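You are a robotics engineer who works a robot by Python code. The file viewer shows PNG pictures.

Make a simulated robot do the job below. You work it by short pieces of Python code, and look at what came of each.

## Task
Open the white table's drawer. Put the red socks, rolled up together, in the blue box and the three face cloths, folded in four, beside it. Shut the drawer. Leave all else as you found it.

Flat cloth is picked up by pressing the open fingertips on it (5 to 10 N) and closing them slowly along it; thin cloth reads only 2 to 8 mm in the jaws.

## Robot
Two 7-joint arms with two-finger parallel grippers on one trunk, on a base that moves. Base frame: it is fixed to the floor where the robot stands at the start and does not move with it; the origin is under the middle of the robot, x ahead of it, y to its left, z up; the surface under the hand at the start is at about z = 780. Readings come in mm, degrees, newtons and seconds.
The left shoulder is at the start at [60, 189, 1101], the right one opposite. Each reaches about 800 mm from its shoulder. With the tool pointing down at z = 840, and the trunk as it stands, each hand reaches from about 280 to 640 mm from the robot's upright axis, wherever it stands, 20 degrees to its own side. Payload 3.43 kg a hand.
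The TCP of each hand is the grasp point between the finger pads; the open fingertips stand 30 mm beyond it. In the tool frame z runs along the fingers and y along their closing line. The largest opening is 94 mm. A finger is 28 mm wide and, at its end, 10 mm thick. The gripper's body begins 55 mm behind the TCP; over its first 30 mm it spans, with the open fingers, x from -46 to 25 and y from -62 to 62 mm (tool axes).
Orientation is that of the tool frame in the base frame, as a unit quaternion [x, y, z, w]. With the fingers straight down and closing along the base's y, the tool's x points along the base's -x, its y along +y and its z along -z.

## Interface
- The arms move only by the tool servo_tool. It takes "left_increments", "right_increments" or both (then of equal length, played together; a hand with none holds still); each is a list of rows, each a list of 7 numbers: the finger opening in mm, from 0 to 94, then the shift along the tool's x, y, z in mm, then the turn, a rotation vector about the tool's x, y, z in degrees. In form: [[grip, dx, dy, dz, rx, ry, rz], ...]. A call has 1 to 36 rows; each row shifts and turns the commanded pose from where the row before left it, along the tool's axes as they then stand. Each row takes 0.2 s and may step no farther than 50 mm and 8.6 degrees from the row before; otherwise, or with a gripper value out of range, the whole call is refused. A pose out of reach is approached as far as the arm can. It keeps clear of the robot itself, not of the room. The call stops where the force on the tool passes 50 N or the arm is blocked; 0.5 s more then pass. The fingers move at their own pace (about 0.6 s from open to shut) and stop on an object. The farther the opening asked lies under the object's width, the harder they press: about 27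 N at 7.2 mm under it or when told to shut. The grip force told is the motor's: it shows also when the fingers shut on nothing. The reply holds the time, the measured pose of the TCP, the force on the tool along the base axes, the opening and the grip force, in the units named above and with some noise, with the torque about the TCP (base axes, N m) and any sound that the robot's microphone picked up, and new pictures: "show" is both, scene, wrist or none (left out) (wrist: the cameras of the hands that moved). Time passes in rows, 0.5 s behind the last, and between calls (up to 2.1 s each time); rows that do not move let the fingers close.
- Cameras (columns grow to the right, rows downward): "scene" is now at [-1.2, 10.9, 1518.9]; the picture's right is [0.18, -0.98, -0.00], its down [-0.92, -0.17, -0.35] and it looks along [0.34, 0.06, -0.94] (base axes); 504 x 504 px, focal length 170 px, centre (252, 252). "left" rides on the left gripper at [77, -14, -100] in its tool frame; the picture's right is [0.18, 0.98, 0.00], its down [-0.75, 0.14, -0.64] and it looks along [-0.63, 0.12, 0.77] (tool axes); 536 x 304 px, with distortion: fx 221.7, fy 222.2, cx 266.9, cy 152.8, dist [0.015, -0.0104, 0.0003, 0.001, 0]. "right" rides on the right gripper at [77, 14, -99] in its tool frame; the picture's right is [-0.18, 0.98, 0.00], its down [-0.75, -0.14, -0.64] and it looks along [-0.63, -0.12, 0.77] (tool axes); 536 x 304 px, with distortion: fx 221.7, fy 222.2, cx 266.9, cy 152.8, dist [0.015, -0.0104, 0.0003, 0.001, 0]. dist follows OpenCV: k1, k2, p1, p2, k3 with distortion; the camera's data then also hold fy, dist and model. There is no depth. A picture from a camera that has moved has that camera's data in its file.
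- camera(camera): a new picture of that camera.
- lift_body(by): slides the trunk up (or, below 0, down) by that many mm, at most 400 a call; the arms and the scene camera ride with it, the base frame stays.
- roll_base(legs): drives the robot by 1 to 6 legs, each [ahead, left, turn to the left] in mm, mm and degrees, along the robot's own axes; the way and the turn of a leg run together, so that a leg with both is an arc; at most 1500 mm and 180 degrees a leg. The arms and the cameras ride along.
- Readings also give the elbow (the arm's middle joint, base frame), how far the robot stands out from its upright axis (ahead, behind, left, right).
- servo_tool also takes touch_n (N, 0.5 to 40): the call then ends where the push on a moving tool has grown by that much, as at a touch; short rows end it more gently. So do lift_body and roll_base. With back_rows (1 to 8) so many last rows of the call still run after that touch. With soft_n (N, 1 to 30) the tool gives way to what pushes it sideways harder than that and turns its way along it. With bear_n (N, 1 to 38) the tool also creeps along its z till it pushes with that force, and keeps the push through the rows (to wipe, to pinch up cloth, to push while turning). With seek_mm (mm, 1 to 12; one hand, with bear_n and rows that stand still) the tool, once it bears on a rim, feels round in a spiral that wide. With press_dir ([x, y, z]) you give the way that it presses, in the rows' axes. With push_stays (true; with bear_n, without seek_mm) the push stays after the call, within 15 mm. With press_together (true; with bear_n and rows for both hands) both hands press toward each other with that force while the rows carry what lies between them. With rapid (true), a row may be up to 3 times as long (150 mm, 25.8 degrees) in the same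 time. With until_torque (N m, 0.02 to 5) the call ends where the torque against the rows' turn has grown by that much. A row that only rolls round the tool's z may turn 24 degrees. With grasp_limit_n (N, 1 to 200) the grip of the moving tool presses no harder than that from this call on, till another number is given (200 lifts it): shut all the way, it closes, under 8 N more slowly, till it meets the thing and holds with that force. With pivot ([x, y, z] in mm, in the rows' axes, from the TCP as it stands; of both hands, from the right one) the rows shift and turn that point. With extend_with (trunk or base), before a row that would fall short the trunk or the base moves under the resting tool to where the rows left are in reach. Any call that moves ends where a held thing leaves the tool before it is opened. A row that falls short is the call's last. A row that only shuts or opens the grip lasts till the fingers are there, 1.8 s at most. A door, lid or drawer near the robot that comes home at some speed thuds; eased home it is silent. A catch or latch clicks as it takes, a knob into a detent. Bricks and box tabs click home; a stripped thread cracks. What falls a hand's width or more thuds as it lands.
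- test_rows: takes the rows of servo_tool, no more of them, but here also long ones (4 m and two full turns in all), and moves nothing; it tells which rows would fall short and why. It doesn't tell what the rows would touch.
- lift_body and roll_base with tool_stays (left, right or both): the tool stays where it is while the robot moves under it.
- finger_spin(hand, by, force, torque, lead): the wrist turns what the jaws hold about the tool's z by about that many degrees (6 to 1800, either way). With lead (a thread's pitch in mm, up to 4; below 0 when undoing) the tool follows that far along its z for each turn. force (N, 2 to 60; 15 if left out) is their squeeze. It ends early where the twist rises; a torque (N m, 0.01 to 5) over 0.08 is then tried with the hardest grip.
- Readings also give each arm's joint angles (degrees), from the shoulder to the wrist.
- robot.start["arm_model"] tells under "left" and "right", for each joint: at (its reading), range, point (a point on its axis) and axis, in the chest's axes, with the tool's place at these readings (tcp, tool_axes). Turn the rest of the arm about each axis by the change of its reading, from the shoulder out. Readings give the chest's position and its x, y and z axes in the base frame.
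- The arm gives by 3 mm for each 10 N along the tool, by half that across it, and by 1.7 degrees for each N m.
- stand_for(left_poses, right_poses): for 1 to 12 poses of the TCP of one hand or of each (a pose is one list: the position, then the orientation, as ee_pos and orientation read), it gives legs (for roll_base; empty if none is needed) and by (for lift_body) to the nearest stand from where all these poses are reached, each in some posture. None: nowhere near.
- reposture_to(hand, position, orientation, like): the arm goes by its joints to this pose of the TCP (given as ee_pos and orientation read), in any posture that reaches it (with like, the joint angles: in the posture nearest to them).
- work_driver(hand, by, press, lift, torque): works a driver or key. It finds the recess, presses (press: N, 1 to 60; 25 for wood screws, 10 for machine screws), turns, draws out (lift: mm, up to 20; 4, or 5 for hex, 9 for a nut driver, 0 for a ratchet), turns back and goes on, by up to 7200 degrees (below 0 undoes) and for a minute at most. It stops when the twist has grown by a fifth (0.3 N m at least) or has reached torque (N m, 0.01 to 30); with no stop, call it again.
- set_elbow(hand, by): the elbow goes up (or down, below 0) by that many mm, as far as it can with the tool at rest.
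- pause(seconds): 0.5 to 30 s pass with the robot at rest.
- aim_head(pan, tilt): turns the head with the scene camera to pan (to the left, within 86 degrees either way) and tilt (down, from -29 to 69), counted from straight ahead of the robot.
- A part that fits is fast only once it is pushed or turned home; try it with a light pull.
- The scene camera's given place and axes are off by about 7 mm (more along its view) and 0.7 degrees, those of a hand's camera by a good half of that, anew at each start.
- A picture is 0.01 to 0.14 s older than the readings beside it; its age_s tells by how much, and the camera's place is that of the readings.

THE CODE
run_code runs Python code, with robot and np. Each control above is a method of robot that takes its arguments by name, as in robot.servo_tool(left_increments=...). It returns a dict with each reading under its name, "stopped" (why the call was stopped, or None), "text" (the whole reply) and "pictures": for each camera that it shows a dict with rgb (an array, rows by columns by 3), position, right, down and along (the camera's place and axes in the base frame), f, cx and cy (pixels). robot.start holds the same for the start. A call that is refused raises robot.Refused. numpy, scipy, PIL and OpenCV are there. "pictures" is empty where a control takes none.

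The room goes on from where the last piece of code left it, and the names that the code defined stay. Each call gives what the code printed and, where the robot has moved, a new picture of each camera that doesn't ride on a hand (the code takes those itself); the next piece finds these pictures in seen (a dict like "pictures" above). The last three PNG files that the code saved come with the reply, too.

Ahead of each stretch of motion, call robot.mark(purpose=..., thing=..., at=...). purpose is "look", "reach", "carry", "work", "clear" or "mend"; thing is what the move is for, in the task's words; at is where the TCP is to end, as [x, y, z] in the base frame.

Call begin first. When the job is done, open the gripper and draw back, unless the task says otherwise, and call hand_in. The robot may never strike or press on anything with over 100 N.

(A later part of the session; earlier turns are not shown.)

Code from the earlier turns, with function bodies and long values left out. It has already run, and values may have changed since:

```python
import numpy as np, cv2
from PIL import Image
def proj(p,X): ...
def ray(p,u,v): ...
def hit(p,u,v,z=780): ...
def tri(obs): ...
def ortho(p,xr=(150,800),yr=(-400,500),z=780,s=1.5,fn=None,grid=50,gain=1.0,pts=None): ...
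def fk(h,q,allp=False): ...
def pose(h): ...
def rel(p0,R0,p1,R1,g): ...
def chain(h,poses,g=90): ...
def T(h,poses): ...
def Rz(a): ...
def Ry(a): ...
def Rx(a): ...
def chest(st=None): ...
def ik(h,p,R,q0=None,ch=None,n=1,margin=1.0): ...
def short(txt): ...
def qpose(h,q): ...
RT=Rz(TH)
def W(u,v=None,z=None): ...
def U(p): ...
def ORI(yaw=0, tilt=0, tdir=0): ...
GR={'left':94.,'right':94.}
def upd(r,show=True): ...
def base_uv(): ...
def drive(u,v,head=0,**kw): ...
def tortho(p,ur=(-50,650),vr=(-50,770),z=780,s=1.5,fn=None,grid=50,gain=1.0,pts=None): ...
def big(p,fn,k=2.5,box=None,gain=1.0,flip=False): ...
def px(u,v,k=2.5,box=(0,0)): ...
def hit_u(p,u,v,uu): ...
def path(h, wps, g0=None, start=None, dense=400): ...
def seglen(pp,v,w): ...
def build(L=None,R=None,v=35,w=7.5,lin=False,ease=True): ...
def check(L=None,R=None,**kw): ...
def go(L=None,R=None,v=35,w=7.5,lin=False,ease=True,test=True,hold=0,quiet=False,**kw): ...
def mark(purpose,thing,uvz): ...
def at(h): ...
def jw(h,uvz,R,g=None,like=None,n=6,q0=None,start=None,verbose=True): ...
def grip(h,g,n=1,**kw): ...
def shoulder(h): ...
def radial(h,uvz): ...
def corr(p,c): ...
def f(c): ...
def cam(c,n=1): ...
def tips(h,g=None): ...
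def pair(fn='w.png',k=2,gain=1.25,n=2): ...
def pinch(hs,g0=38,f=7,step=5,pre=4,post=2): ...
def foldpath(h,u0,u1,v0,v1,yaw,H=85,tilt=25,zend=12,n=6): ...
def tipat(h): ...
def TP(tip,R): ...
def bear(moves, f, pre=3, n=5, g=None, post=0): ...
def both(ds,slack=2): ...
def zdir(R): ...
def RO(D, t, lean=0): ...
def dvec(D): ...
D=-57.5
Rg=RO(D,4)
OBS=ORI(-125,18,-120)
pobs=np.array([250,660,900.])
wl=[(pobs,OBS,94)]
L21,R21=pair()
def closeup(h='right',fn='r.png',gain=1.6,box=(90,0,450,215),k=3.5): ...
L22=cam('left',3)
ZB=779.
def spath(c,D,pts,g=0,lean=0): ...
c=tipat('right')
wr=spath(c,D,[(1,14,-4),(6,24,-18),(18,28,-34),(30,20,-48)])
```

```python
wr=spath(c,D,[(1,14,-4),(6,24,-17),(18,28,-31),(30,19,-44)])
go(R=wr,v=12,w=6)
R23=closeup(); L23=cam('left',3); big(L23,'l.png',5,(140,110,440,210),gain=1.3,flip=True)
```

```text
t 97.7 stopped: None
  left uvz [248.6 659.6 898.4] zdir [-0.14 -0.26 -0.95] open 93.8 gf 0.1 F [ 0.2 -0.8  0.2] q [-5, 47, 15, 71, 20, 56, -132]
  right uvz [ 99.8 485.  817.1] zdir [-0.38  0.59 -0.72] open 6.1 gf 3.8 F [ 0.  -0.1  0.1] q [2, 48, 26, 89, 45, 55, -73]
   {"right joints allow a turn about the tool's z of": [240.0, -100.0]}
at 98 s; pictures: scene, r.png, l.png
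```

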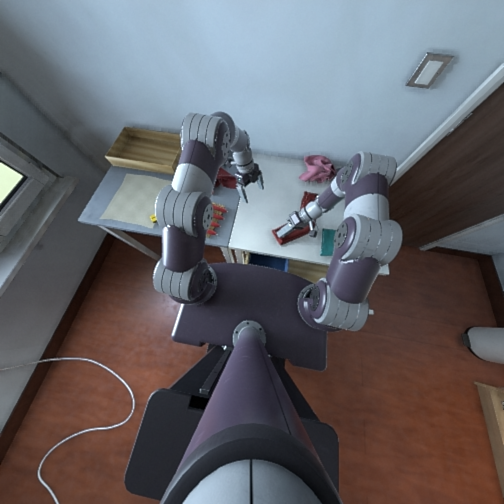

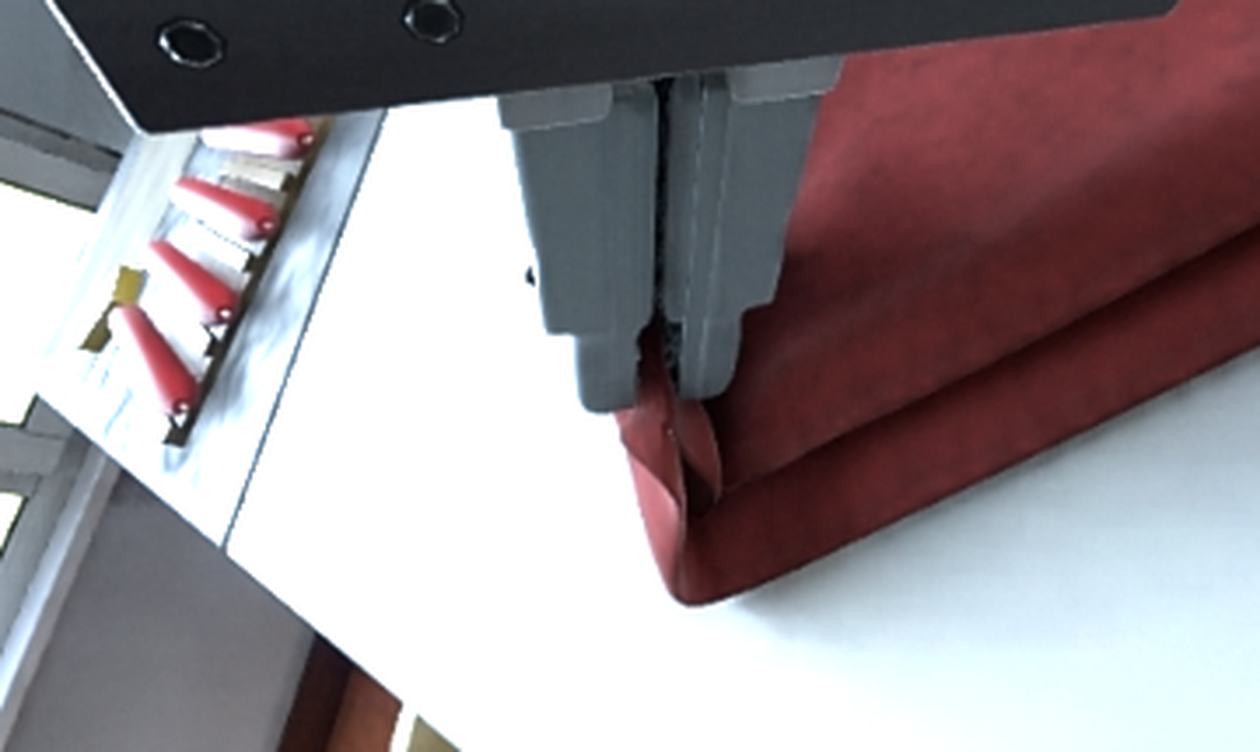

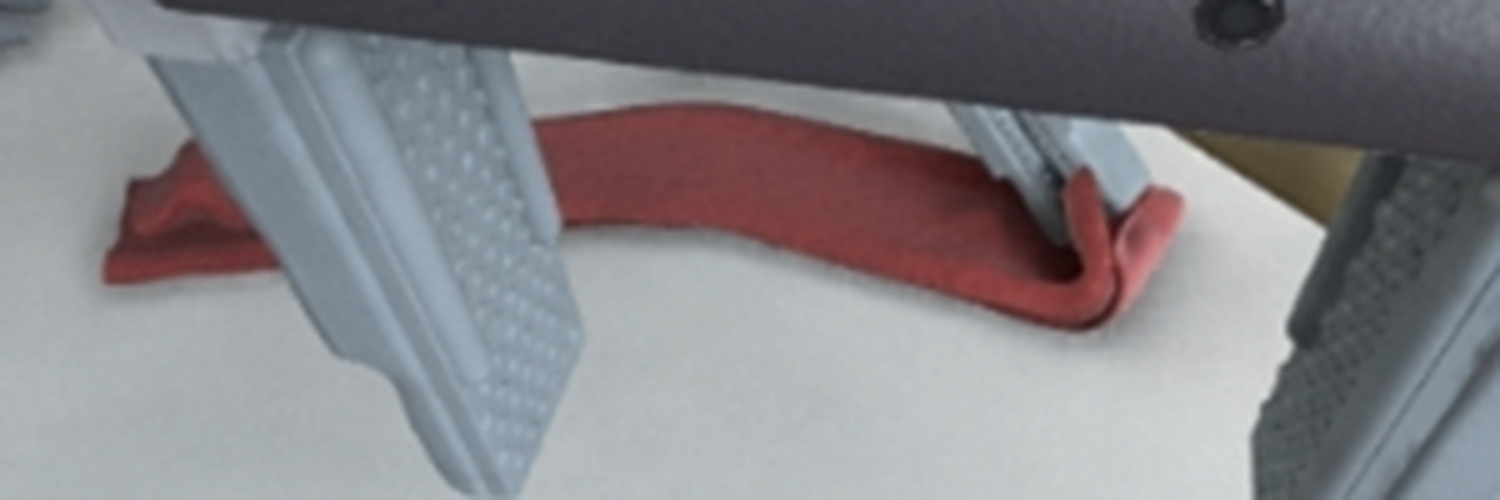

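```python
wr=spath(c,D,[(44,19,-44),(56,17,-44)],lean=-3)
mark('work',"red socks",wr[-1][0])
go(R=wr,v=10,w=6,quiet=True)
L24=cam('left',3); a=big(L24,'_a.jpg',5,(140,110,440,210),gain=1.3,flip=True)
wr=spath(c,D,[(58,21,-43,18),(76,34,-40,20),(80,52,-25,24)],lean=-3)
mark('clear',"red socks",wr[-1][0])
go(R=wr,v=10,w=6)
R25=closeup(); L25=cam('left',3); b=big(L25,'_b.jpg',5,(140,110,440,210),gain=1.3,flip=True)
def stack(ims,fn):
    im=Image.new('RGB',(max(i.width for i in ims),sum(i.height for i in ims))); y=0
    for i in ims: im.paste(i,(0,y)); y+=i.height
    im.save(fn)
stack([a,b],'l.png')
```

```text
t 101.7 stopped: None
  left uvz [248.6 659.3 898.5] zdir [-0.14 -0.26 -0.95] open 93.8 gf 0.0 F [-0.  -0.6  0.1] q [-5, 47, 15, 71, 20, 56, -132]
  right uvz [122.  449.5 857.9] zdir [-0.19  0.39 -0.9 ] open 25.2 gf 0.1 F [ 0.1 -0.2  0.3] q [1, 34, 25, 100, 37, 39, -66]
   {"right joints allow a turn about the tool's z of": [240.0, -110.0]}
at 102 s; pictures: scene, r.png, l.png
```

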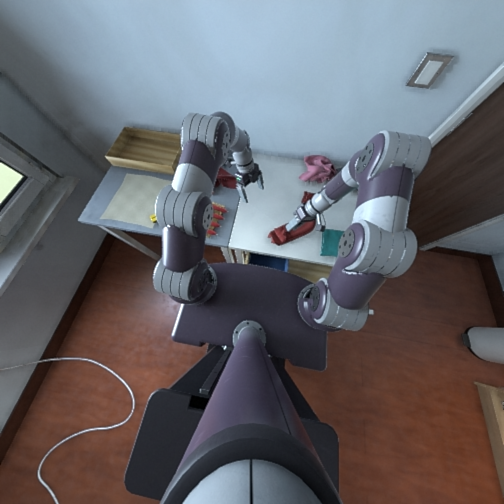

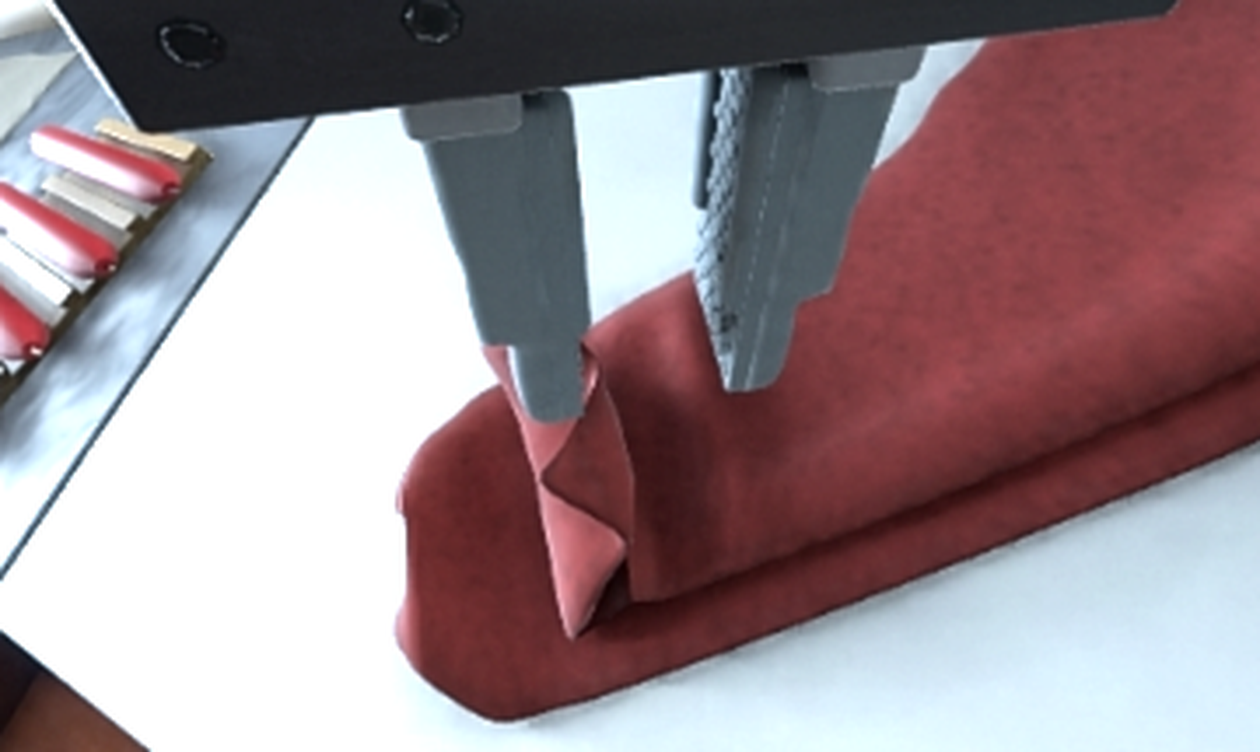

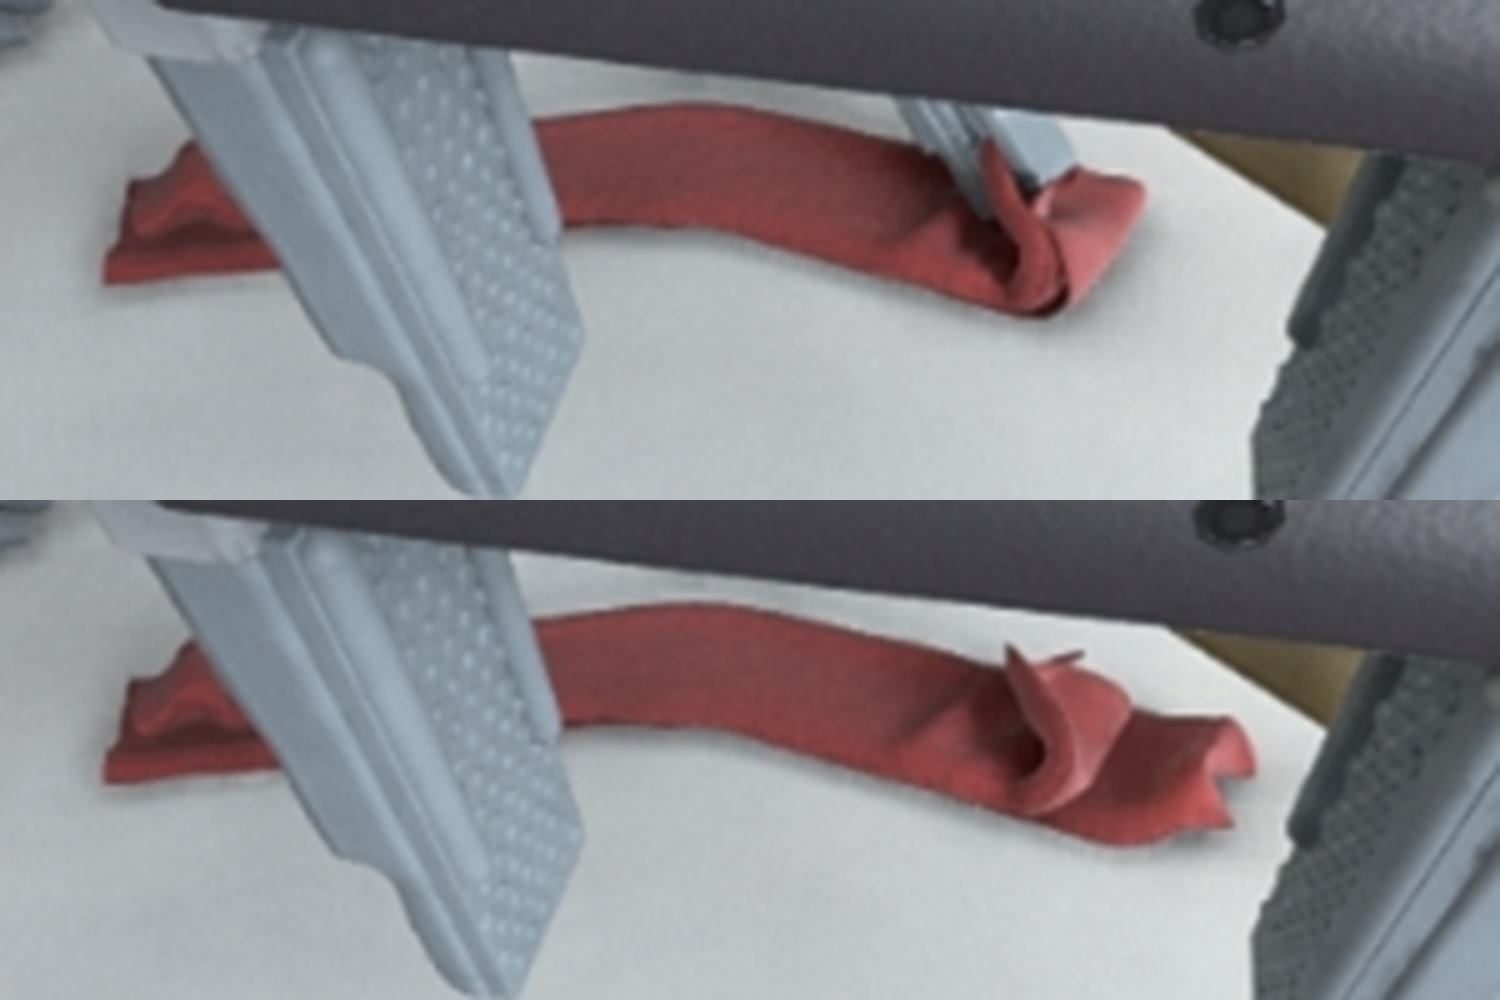

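```python
tortho(R25,fn='r.png',ur=(-10,190),vr=(400,600),s=4,z=783,grid=20,pts=tips('right'),gain=1.3)
tortho(L25,fn='l.png',ur=(-10,190),vr=(400,600),s=4,z=787,grid=20,gain=1.3)
S25=cam('scene',6); tortho(S25,fn='s.png',ur=(-20,460),vr=(250,700),s=2,z=786,grid=20,gain=1.2)
```

```text
at 102 s; pictures: r.png, l.png, s.png
```

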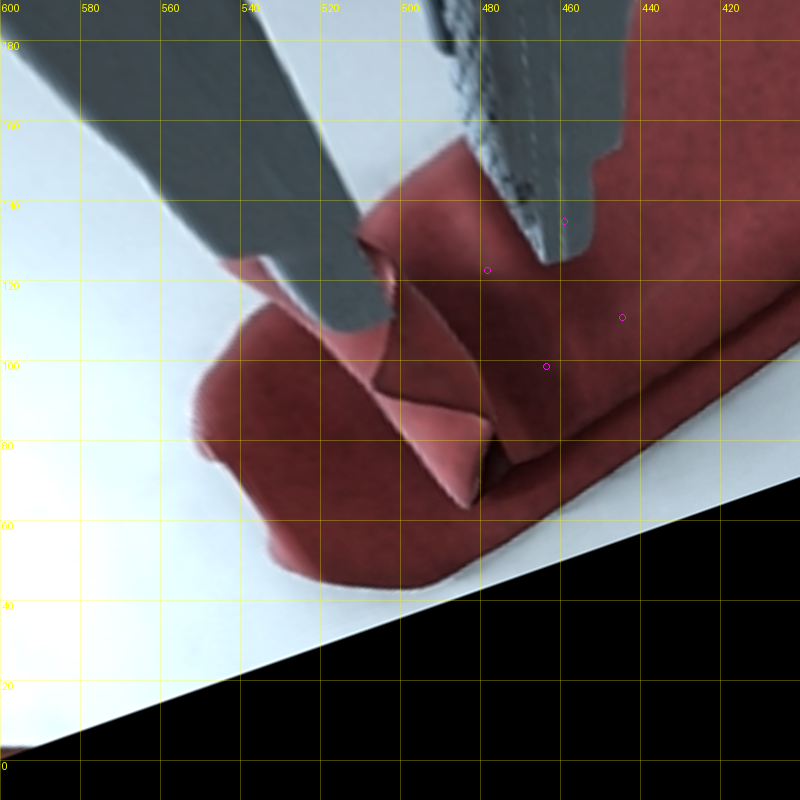

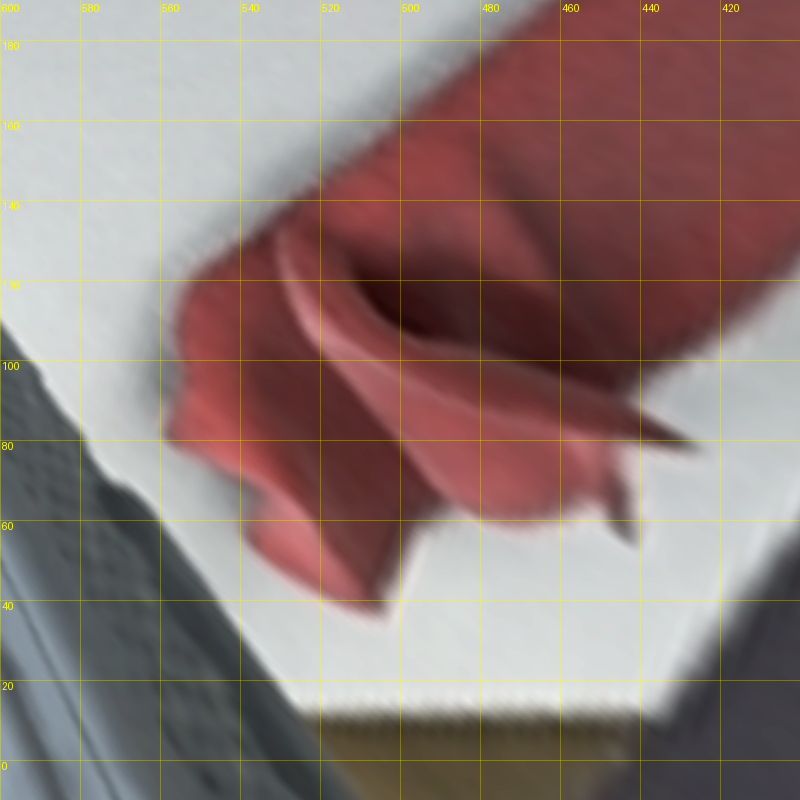

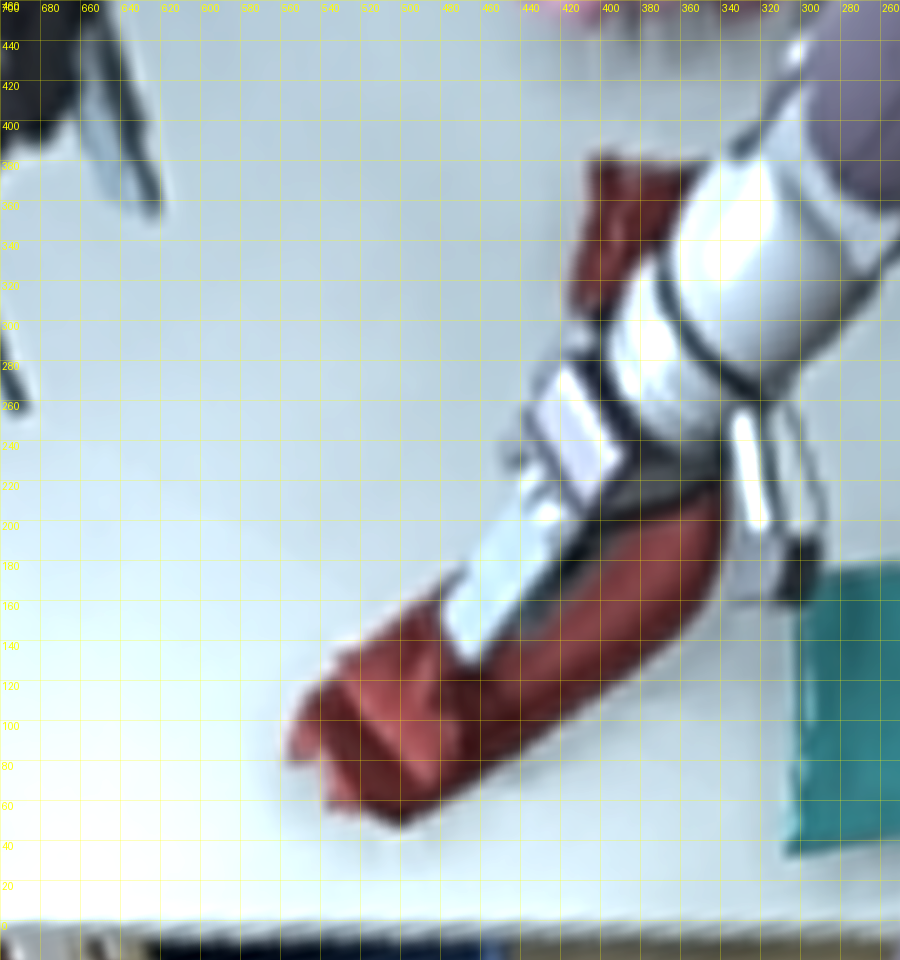

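```python
def pinch(hs,g0=38,f=7,step=6,pre=3,post=1,last=13):
    gs=[g0]*pre+[g for g in np.arange(g0-step,last-0.1,-step)]+[0]*(1+post)
    r=robot.servo_tool(**{h+'_increments':[[float(g),0,0,0,0,0,0] for g in gs] for h in hs},bear_n=f)
    for h in hs: GR[h]=0
    return upd(r)
N=np.array([93.,503.,0])
wr=spath(N,D,[(10,66,-12,32),(-30,50,0,32),(-35,8,2,32)])
mark('mend',"red socks",wr[-1][0])
go(R=wr,v=22)
R26=closeup(); L26=cam('left',3); big(L26,'l.png',5,(140,110,440,210),gain=1.3,flip=True)
```

```text
t 103.7 stopped: None
  left uvz [248.3 659.9 898.7] zdir [-0.14 -0.26 -0.95] open 93.8 gf 0.0 F [ 0.2 -0.9  0.3] q [-5, 47, 15, 71, 20, 56, -132]
  right uvz [ 72.4 534.8 815.9] zdir [ 0.02 -0.03 -1.  ] open 32.0 gf 0.0 F [0.5 0.2 0.7] q [-30, 34, 26, 110, -12, 10, 10]
   {"right joints allow a turn about the tool's z of": [160.0, -190.0]}
at 104 s; pictures: scene, r.png, l.png
```

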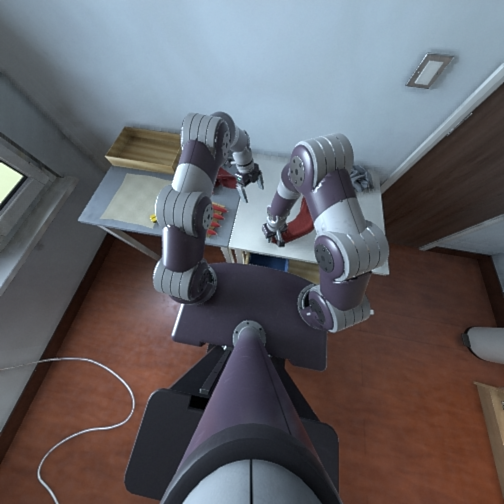

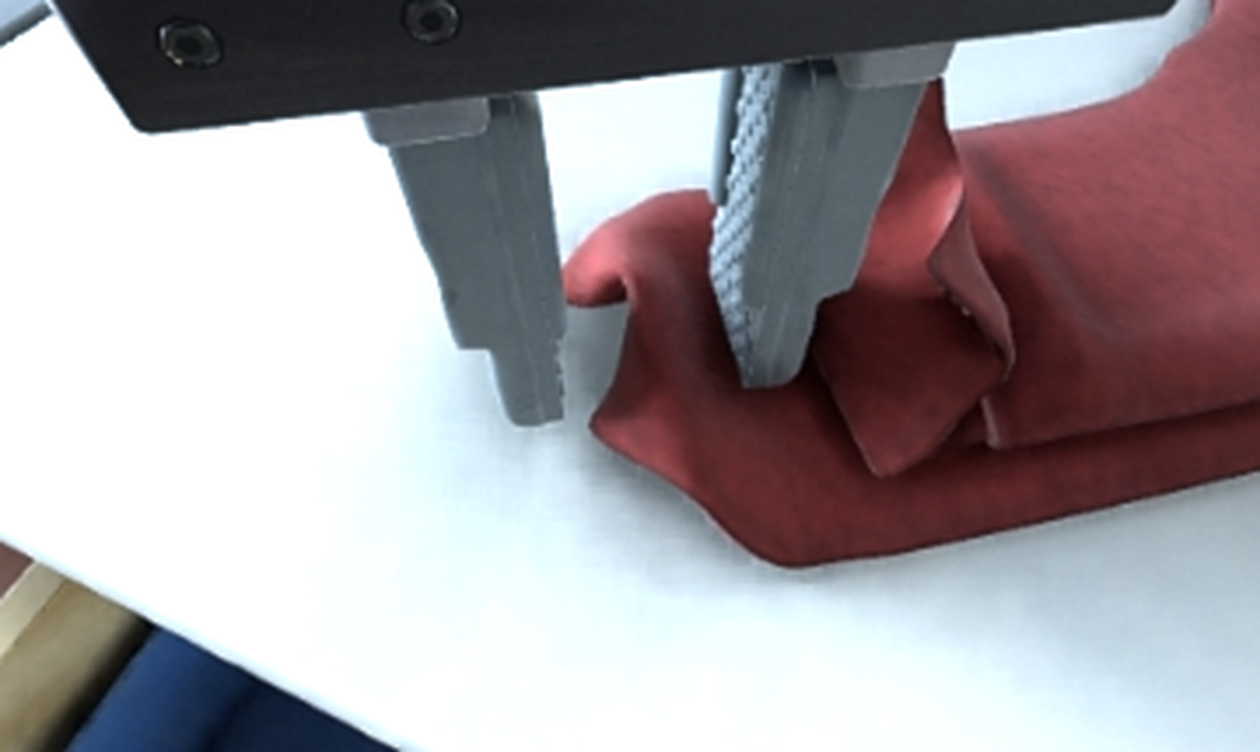

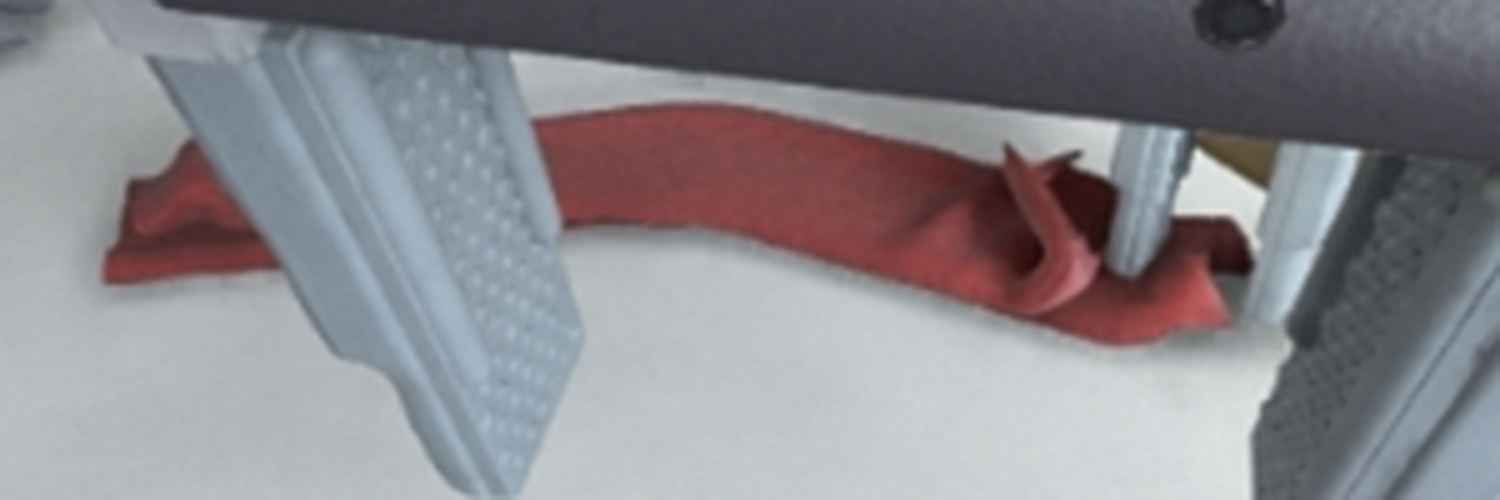

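```python
mark('work',"red socks",spath(N,D,[(16,20,-44)])[0][0])
go(R=spath(N,D,[(-34,4,2,32)]),v=10,quiet=True)
sy=[float(c) for c in pose('right')[1].inv().apply(RT.apply(dvec(D)*3))]
rows=[[32,0,0,0,0,0,0]]*2+[[g]+sy+[0,0,0] for g in (26,20,14)]+[[0]+sy+[0,0,0]]+[[0,0,0,0,0,0,0]]
upd(robot.servo_tool(right_increments=rows,bear_n=4)); GR['right']=0
print((tipat('right')-N)@dvec(D),tipat('right'))
R27=closeup(); L27=cam('left',3); big(L27,'l.png',5,(140,110,440,210),gain=1.3,flip=True)
```

```text
t 105.9 stopped: None
  left uvz [248.3 660.  898.6] zdir [-0.14 -0.27 -0.95] open 93.8 gf 0.0 F [ 0.2 -0.7  0.1] q [-5, 47, 15, 71, 20, 56, -132]
  right uvz [ 81.4 521.9 810.1] zdir [ 0.02 -0.03 -1.  ] open 3.7 gf 4.0 F [-0.3  0.8  2.5] q [-27, 36, 25, 109, -12, 10, 6]
   {"right joints allow a turn about the tool's z of": [170.0, -180.0]}
-21.083203067175273 [ 81.95628419 520.96250005 780.11787466]
at 106 s; pictures: scene, r.png, l.png
```

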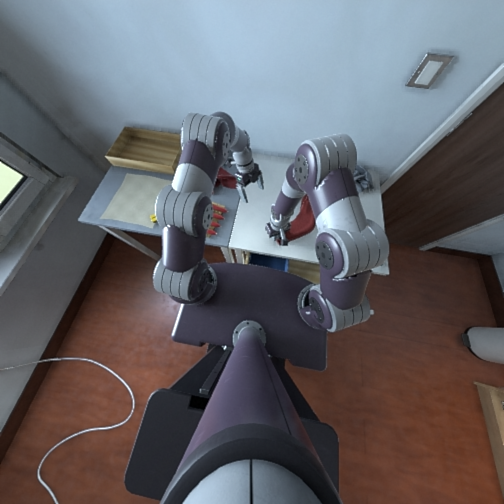

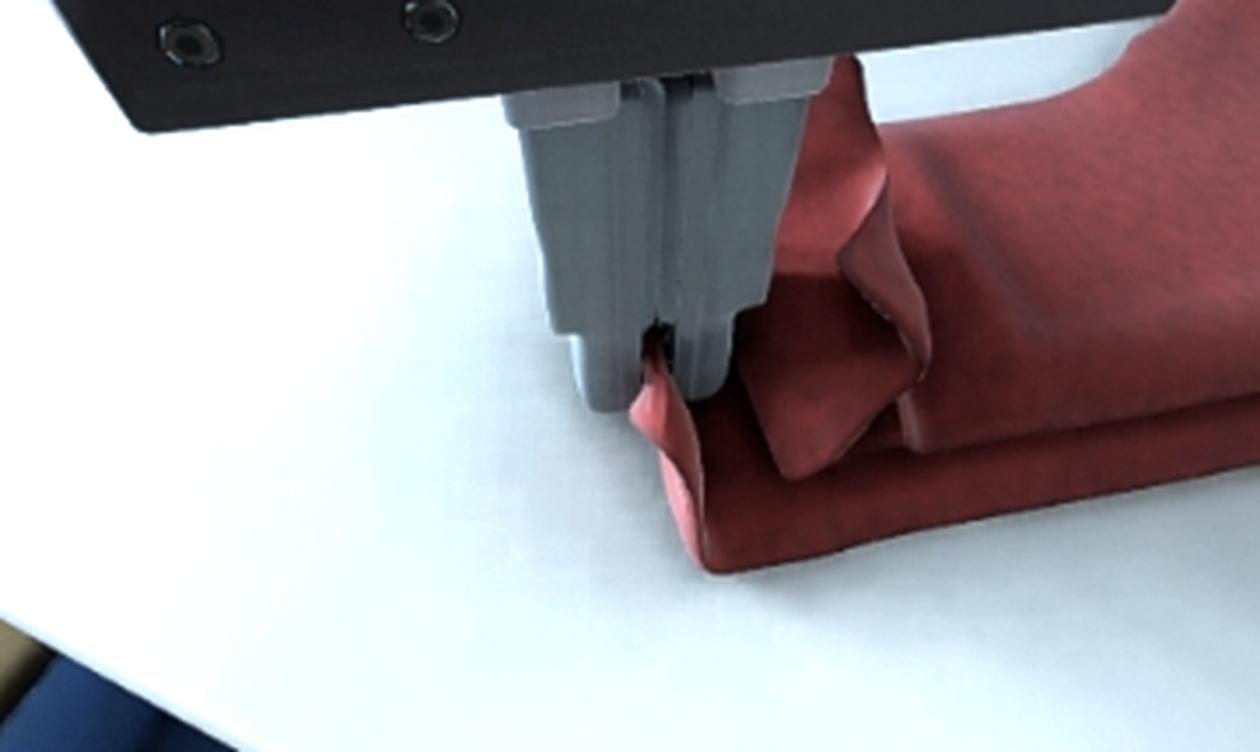

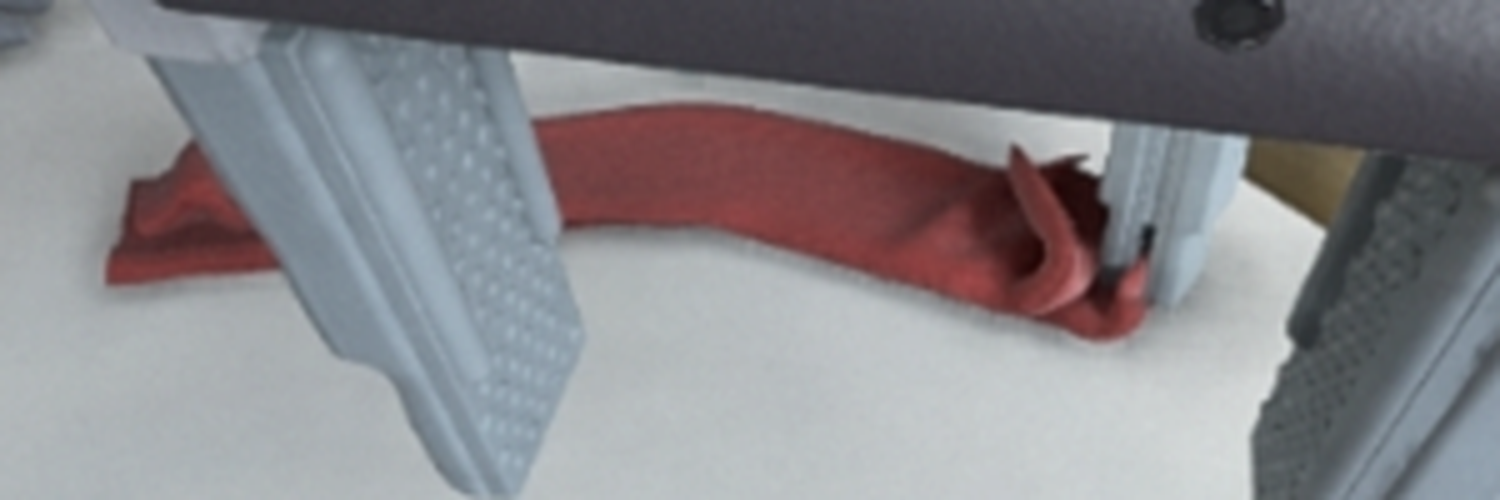

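```python
wr=spath(N,D,[(-19,14,-6),(-10,25,-18),(8,29,-32),(26,25,-42),(38,21,-44)],lean=-2)
mark('work',"red socks",wr[-1][0])
go(R=wr,v=12,w=6)
R28=closeup(); L28=cam('left',3); big(L28,'l.png',5,(140,110,440,210),gain=1.3,flip=True)
```

```text
t 108.5 stopped: None
  left uvz [248.2 659.4 898.8] zdir [-0.14 -0.26 -0.95] open 93.8 gf 0.0 F [ 0.4 -0.5  0. ] q [-5, 47, 15, 71, 20, 56, -132]
  right uvz [121.6 452.7 819.9] zdir [-0.34  0.6  -0.72] open 3.7 gf 4.3 F [ 0.2 -0.2  0.6] q [7, 61, 3, 99, 43, 55, -76]
   {"right joints allow a turn about the tool's z of": [0.0, 0.0]}
at 109 s; pictures: scene, r.png, l.png
```

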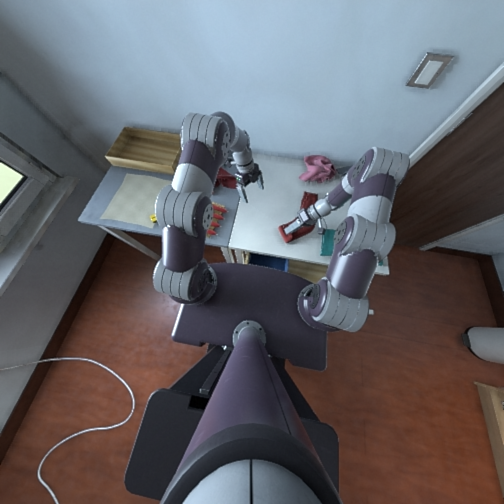

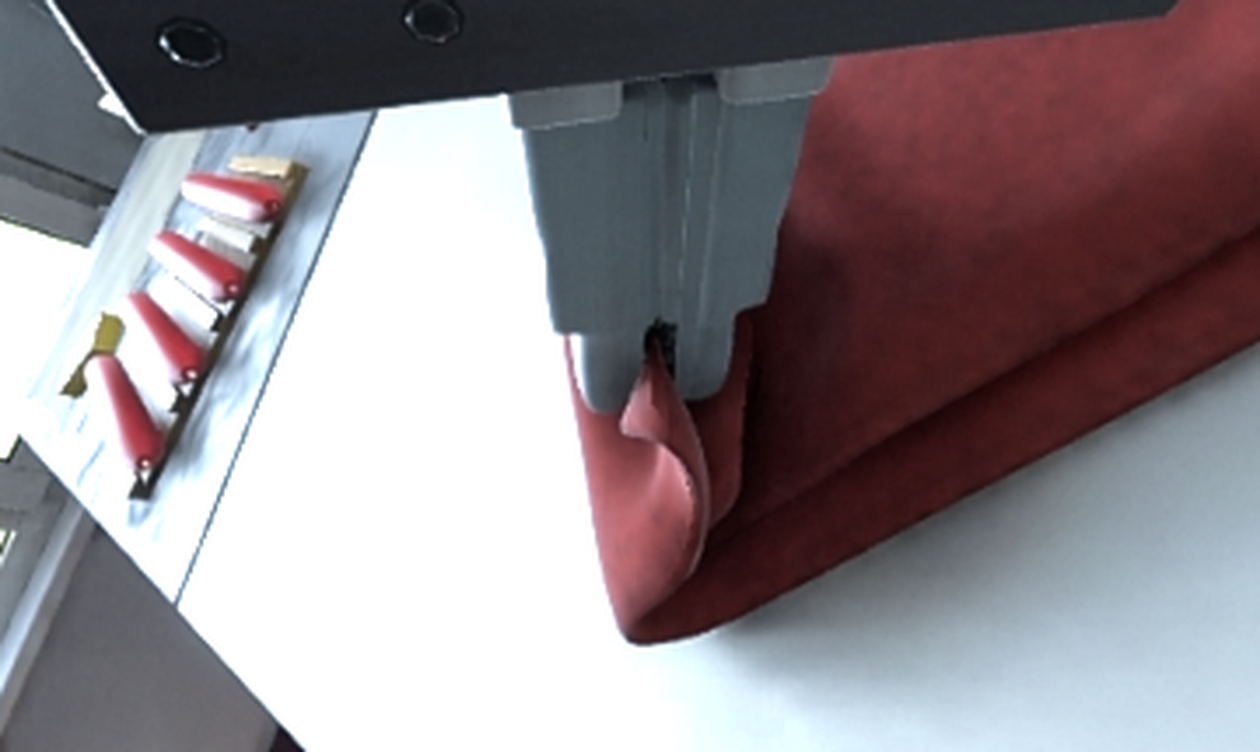

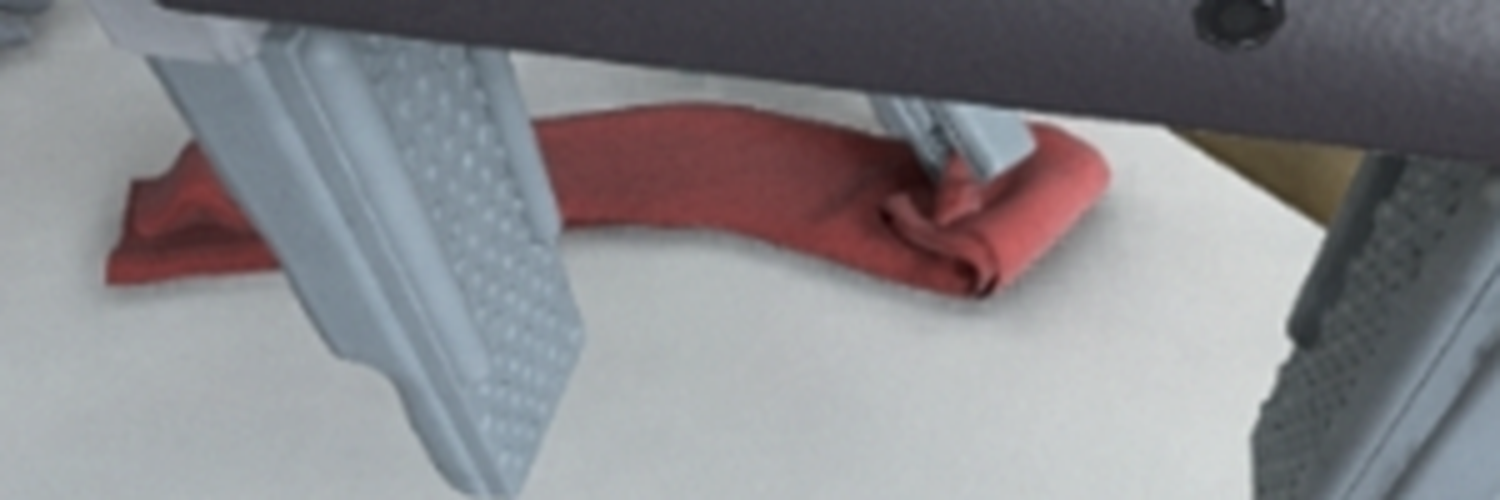

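```python
wr=spath(N,D,[(40,25,-42,13),(58,27,-32,13),(66,42,-18,20),(45,62,0,34)])
mark('clear',"red socks",wr[-1][0])
go(R=wr,v=12,w=6)
R29=closeup(); L29=cam('left',3); big(L29,'l.png',5,(140,110,440,210),gain=1.3,flip=True)
```

```text
Traceback (most recent call last):
  File "code61", line 4, in <module>
    go(R=wr,v=12,w=6)
    ~~^^^^^^^^^^^^^^^
  File "code13", line 52, in go
    if 'fall short' in t: raise RuntimeError(t)
                          ^^^^^^^^^^^^^^^^^^^^^
RuntimeError: right hand would fall short: row 1 (row 1: joint 6 at its end (1 is at the shoulder); short by 7.0 mm and 2.0 degrees; another posture of the arm reaches the last pose; with extend_with the robot looks for a place from which the rows are in reach)
at 109 s; pictures: scene
```

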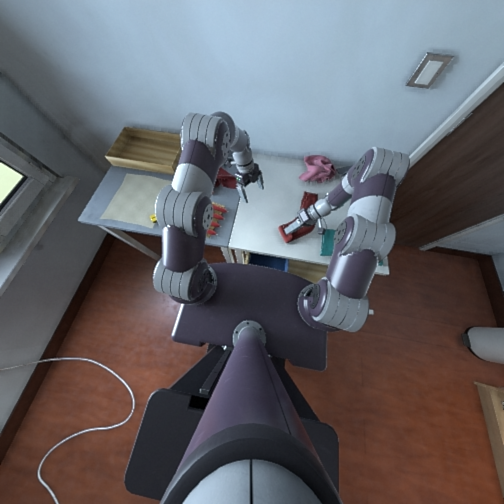

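```python
wr=spath(N,D,[(40,24,-38,13),(58,26,-28,13),(66,42,-16,20),(45,62,0,34)],lean=-2)
go(R=wr,v=12,w=7,ease=False)
R29=closeup(); L29=cam('left',3); big(L29,'l.png',5,(140,110,440,210),gain=1.3,flip=True)
```

```text
t 110.7 stopped: None
  left uvz [248.8 659.6 898.7] zdir [-0.14 -0.26 -0.95] open 93.8 gf 0.0 F [ 0.2 -0.6  0.6] q [-5, 47, 15, 71, 20, 56, -132]
  right uvz [119.2 464.  871.5] zdir [ 0.03  0.02 -1.  ] open 33.7 gf 0.1 F [ 0.1 -0.1  0.1] q [-14, 38, 3, 123, 3, 15, -21]
   {"right joints allow a turn about the tool's z of": [190.0, -150.0]}
at 111 s; pictures: scene, r.png, l.png
```

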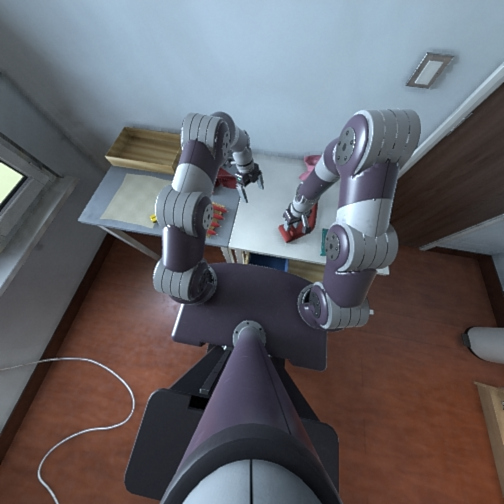

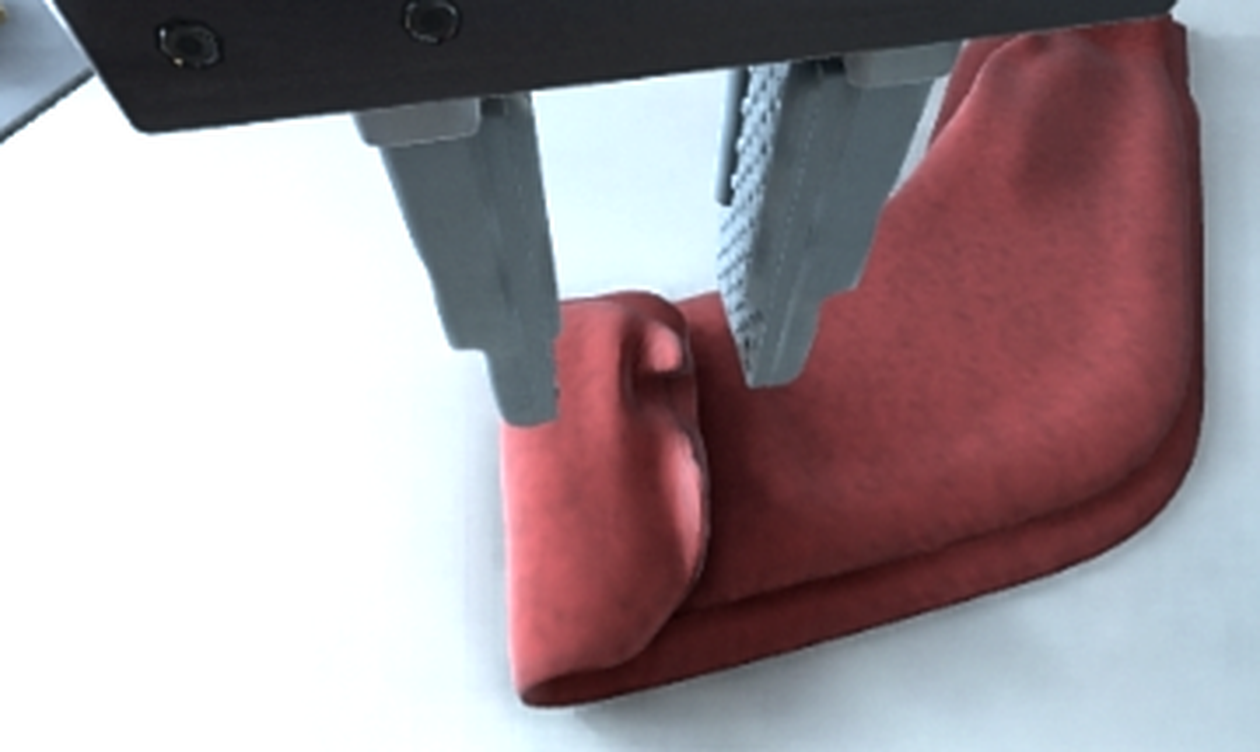

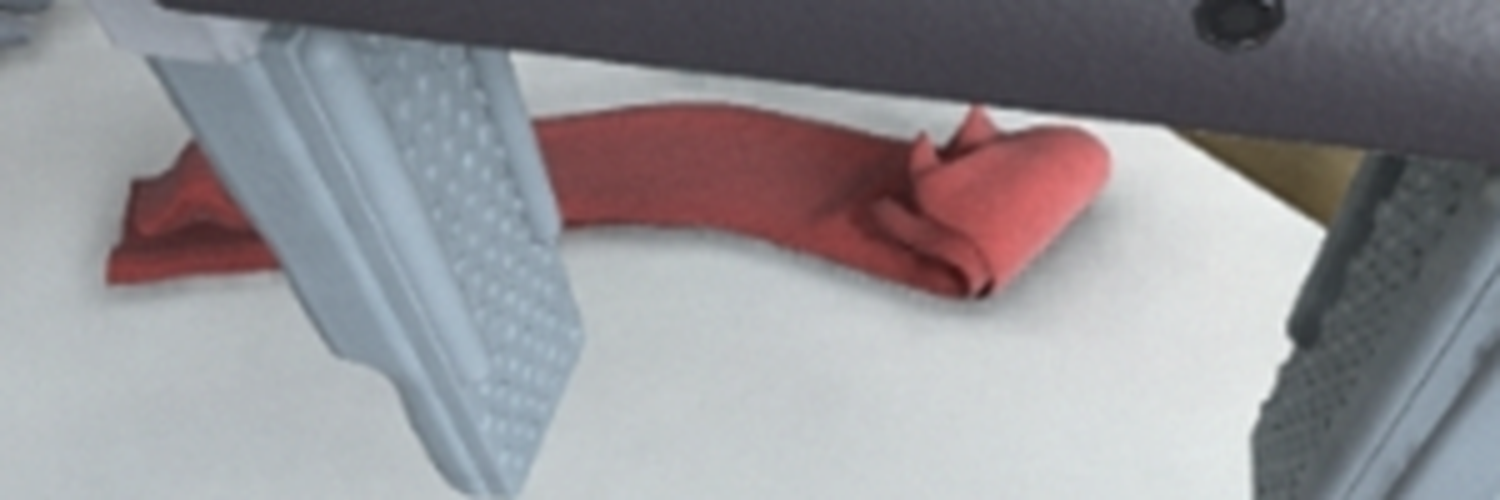

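```python
def sortho(p,c,D,sr=(-60,160),wr=(-110,110),z=790,s=4,fn=None,gain=1.3,pts=None,grid=20):
    # top view in the roll's frame: up = rolling direction, left = +w
    Rr=RT*Rz(D); o=W(c[0],c[1],0)
    q=dict(p); q['position']=Rr.inv().apply(p['position']-o)
    for k in('right','down','along'): q[k]=Rr.inv().apply(p[k])
    if pts is not None: pts=[Rr.inv().apply(W(x)-o) for x in pts]
    return ortho(q,sr,wr,z,s,fn,grid,gain,pts)
a=sortho(R29,N,D,sr=(-30,260),wr=(-90,130),z=790,s=3,pts=tips('right'))
S29=cam('scene',6); b=sortho(S29,N,D,sr=(-30,260),wr=(-90,130),z=790,s=3)
def side(ims,fn):
    im=Image.new('RGB',(sum(i.width for i in ims),max(i.height for i in ims))); x=0
    for i in ims: im.paste(i,(x,0)); x+=i.width
    im.save(fn)
side([a,b],'r.png')
```

```text
at 111 s; pictures: r.png
```

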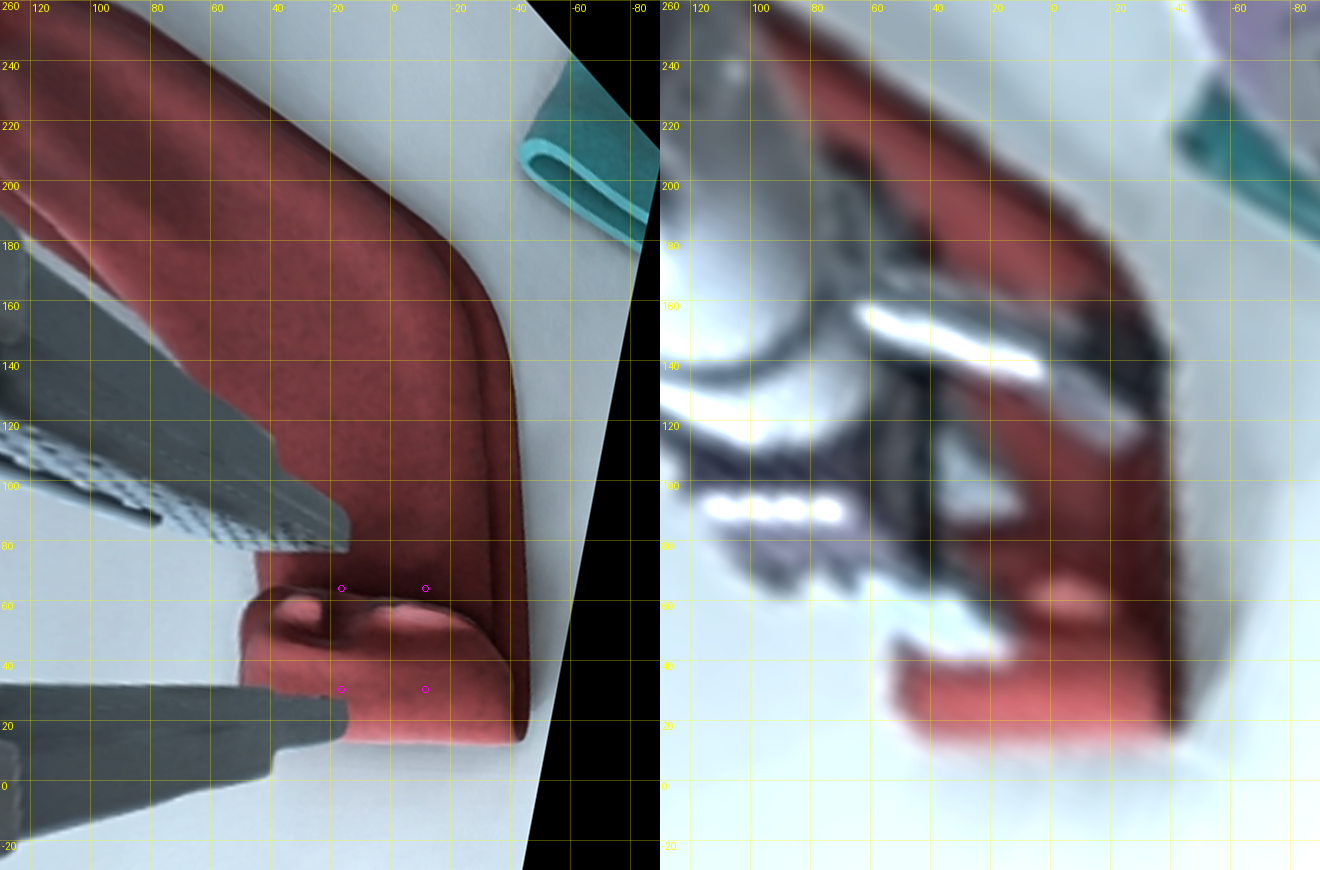

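```python
def ctr(rear_s,w,t,clear=1.0):
    # tip centre (s,h) for a rear finger whose inner corner is at rear_s, its heel 'clear' over the table
    a=np.radians(t); return rear_s+w/2*np.cos(a), clear+(10+w/2)*np.sin(a)
N1=N+np.array([0.843,0.537,0])*3
t=22
s0,h0=ctr(7,38,t)
wr=spath(N1,D,[(s0-6,h0+30,t-4,38),(s0,h0,t,38)])
mark('reach',"red socks",wr[-1][0])
go(R=wr,v=16,quiet=True)
L30=cam('left',3); a=big(L30,'_a.jpg',5,(140,110,440,210),gain=1.3,flip=True)
pts=[]
for w,rs in ((30,13),(22,20),(14,27)):
    s,h=ctr(rs,w,t); pts.append((s,h,t,w))
s,h=ctr(30,9,t,2); pts.append((s,h,t,0))
wr=spath(N1,D,pts)
mark('work',"red socks",wr[-1][0])
go(R=wr,v=5,lin=True,ease=False,hold=1)
R31=closeup(); L31=cam('left',3); b=big(L31,'_b.jpg',5,(140,110,440,210),gain=1.3,flip=True); stack([a,b],'l.png')
```

```text
t 113.3 stopped: None
  left uvz [248.5 660.1 898.7] zdir [-0.15 -0.27 -0.95] open 93.8 gf 0.1 F [ 0.6 -0.4  0.3] q [-5, 47, 15, 71, 20, 56, -132]
  right uvz [107.6 486.2 814.9] zdir [ 0.2  -0.32 -0.93] open 6.5 gf 16.3 F [-0.2  0.6  1.5] q [-32, 38, 25, 109, -71, 23, 69]
   {"right joints allow a turn about the tool's z of": [140.0, -250.0]}
at 113 s; pictures: scene, r.png, l.png
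```

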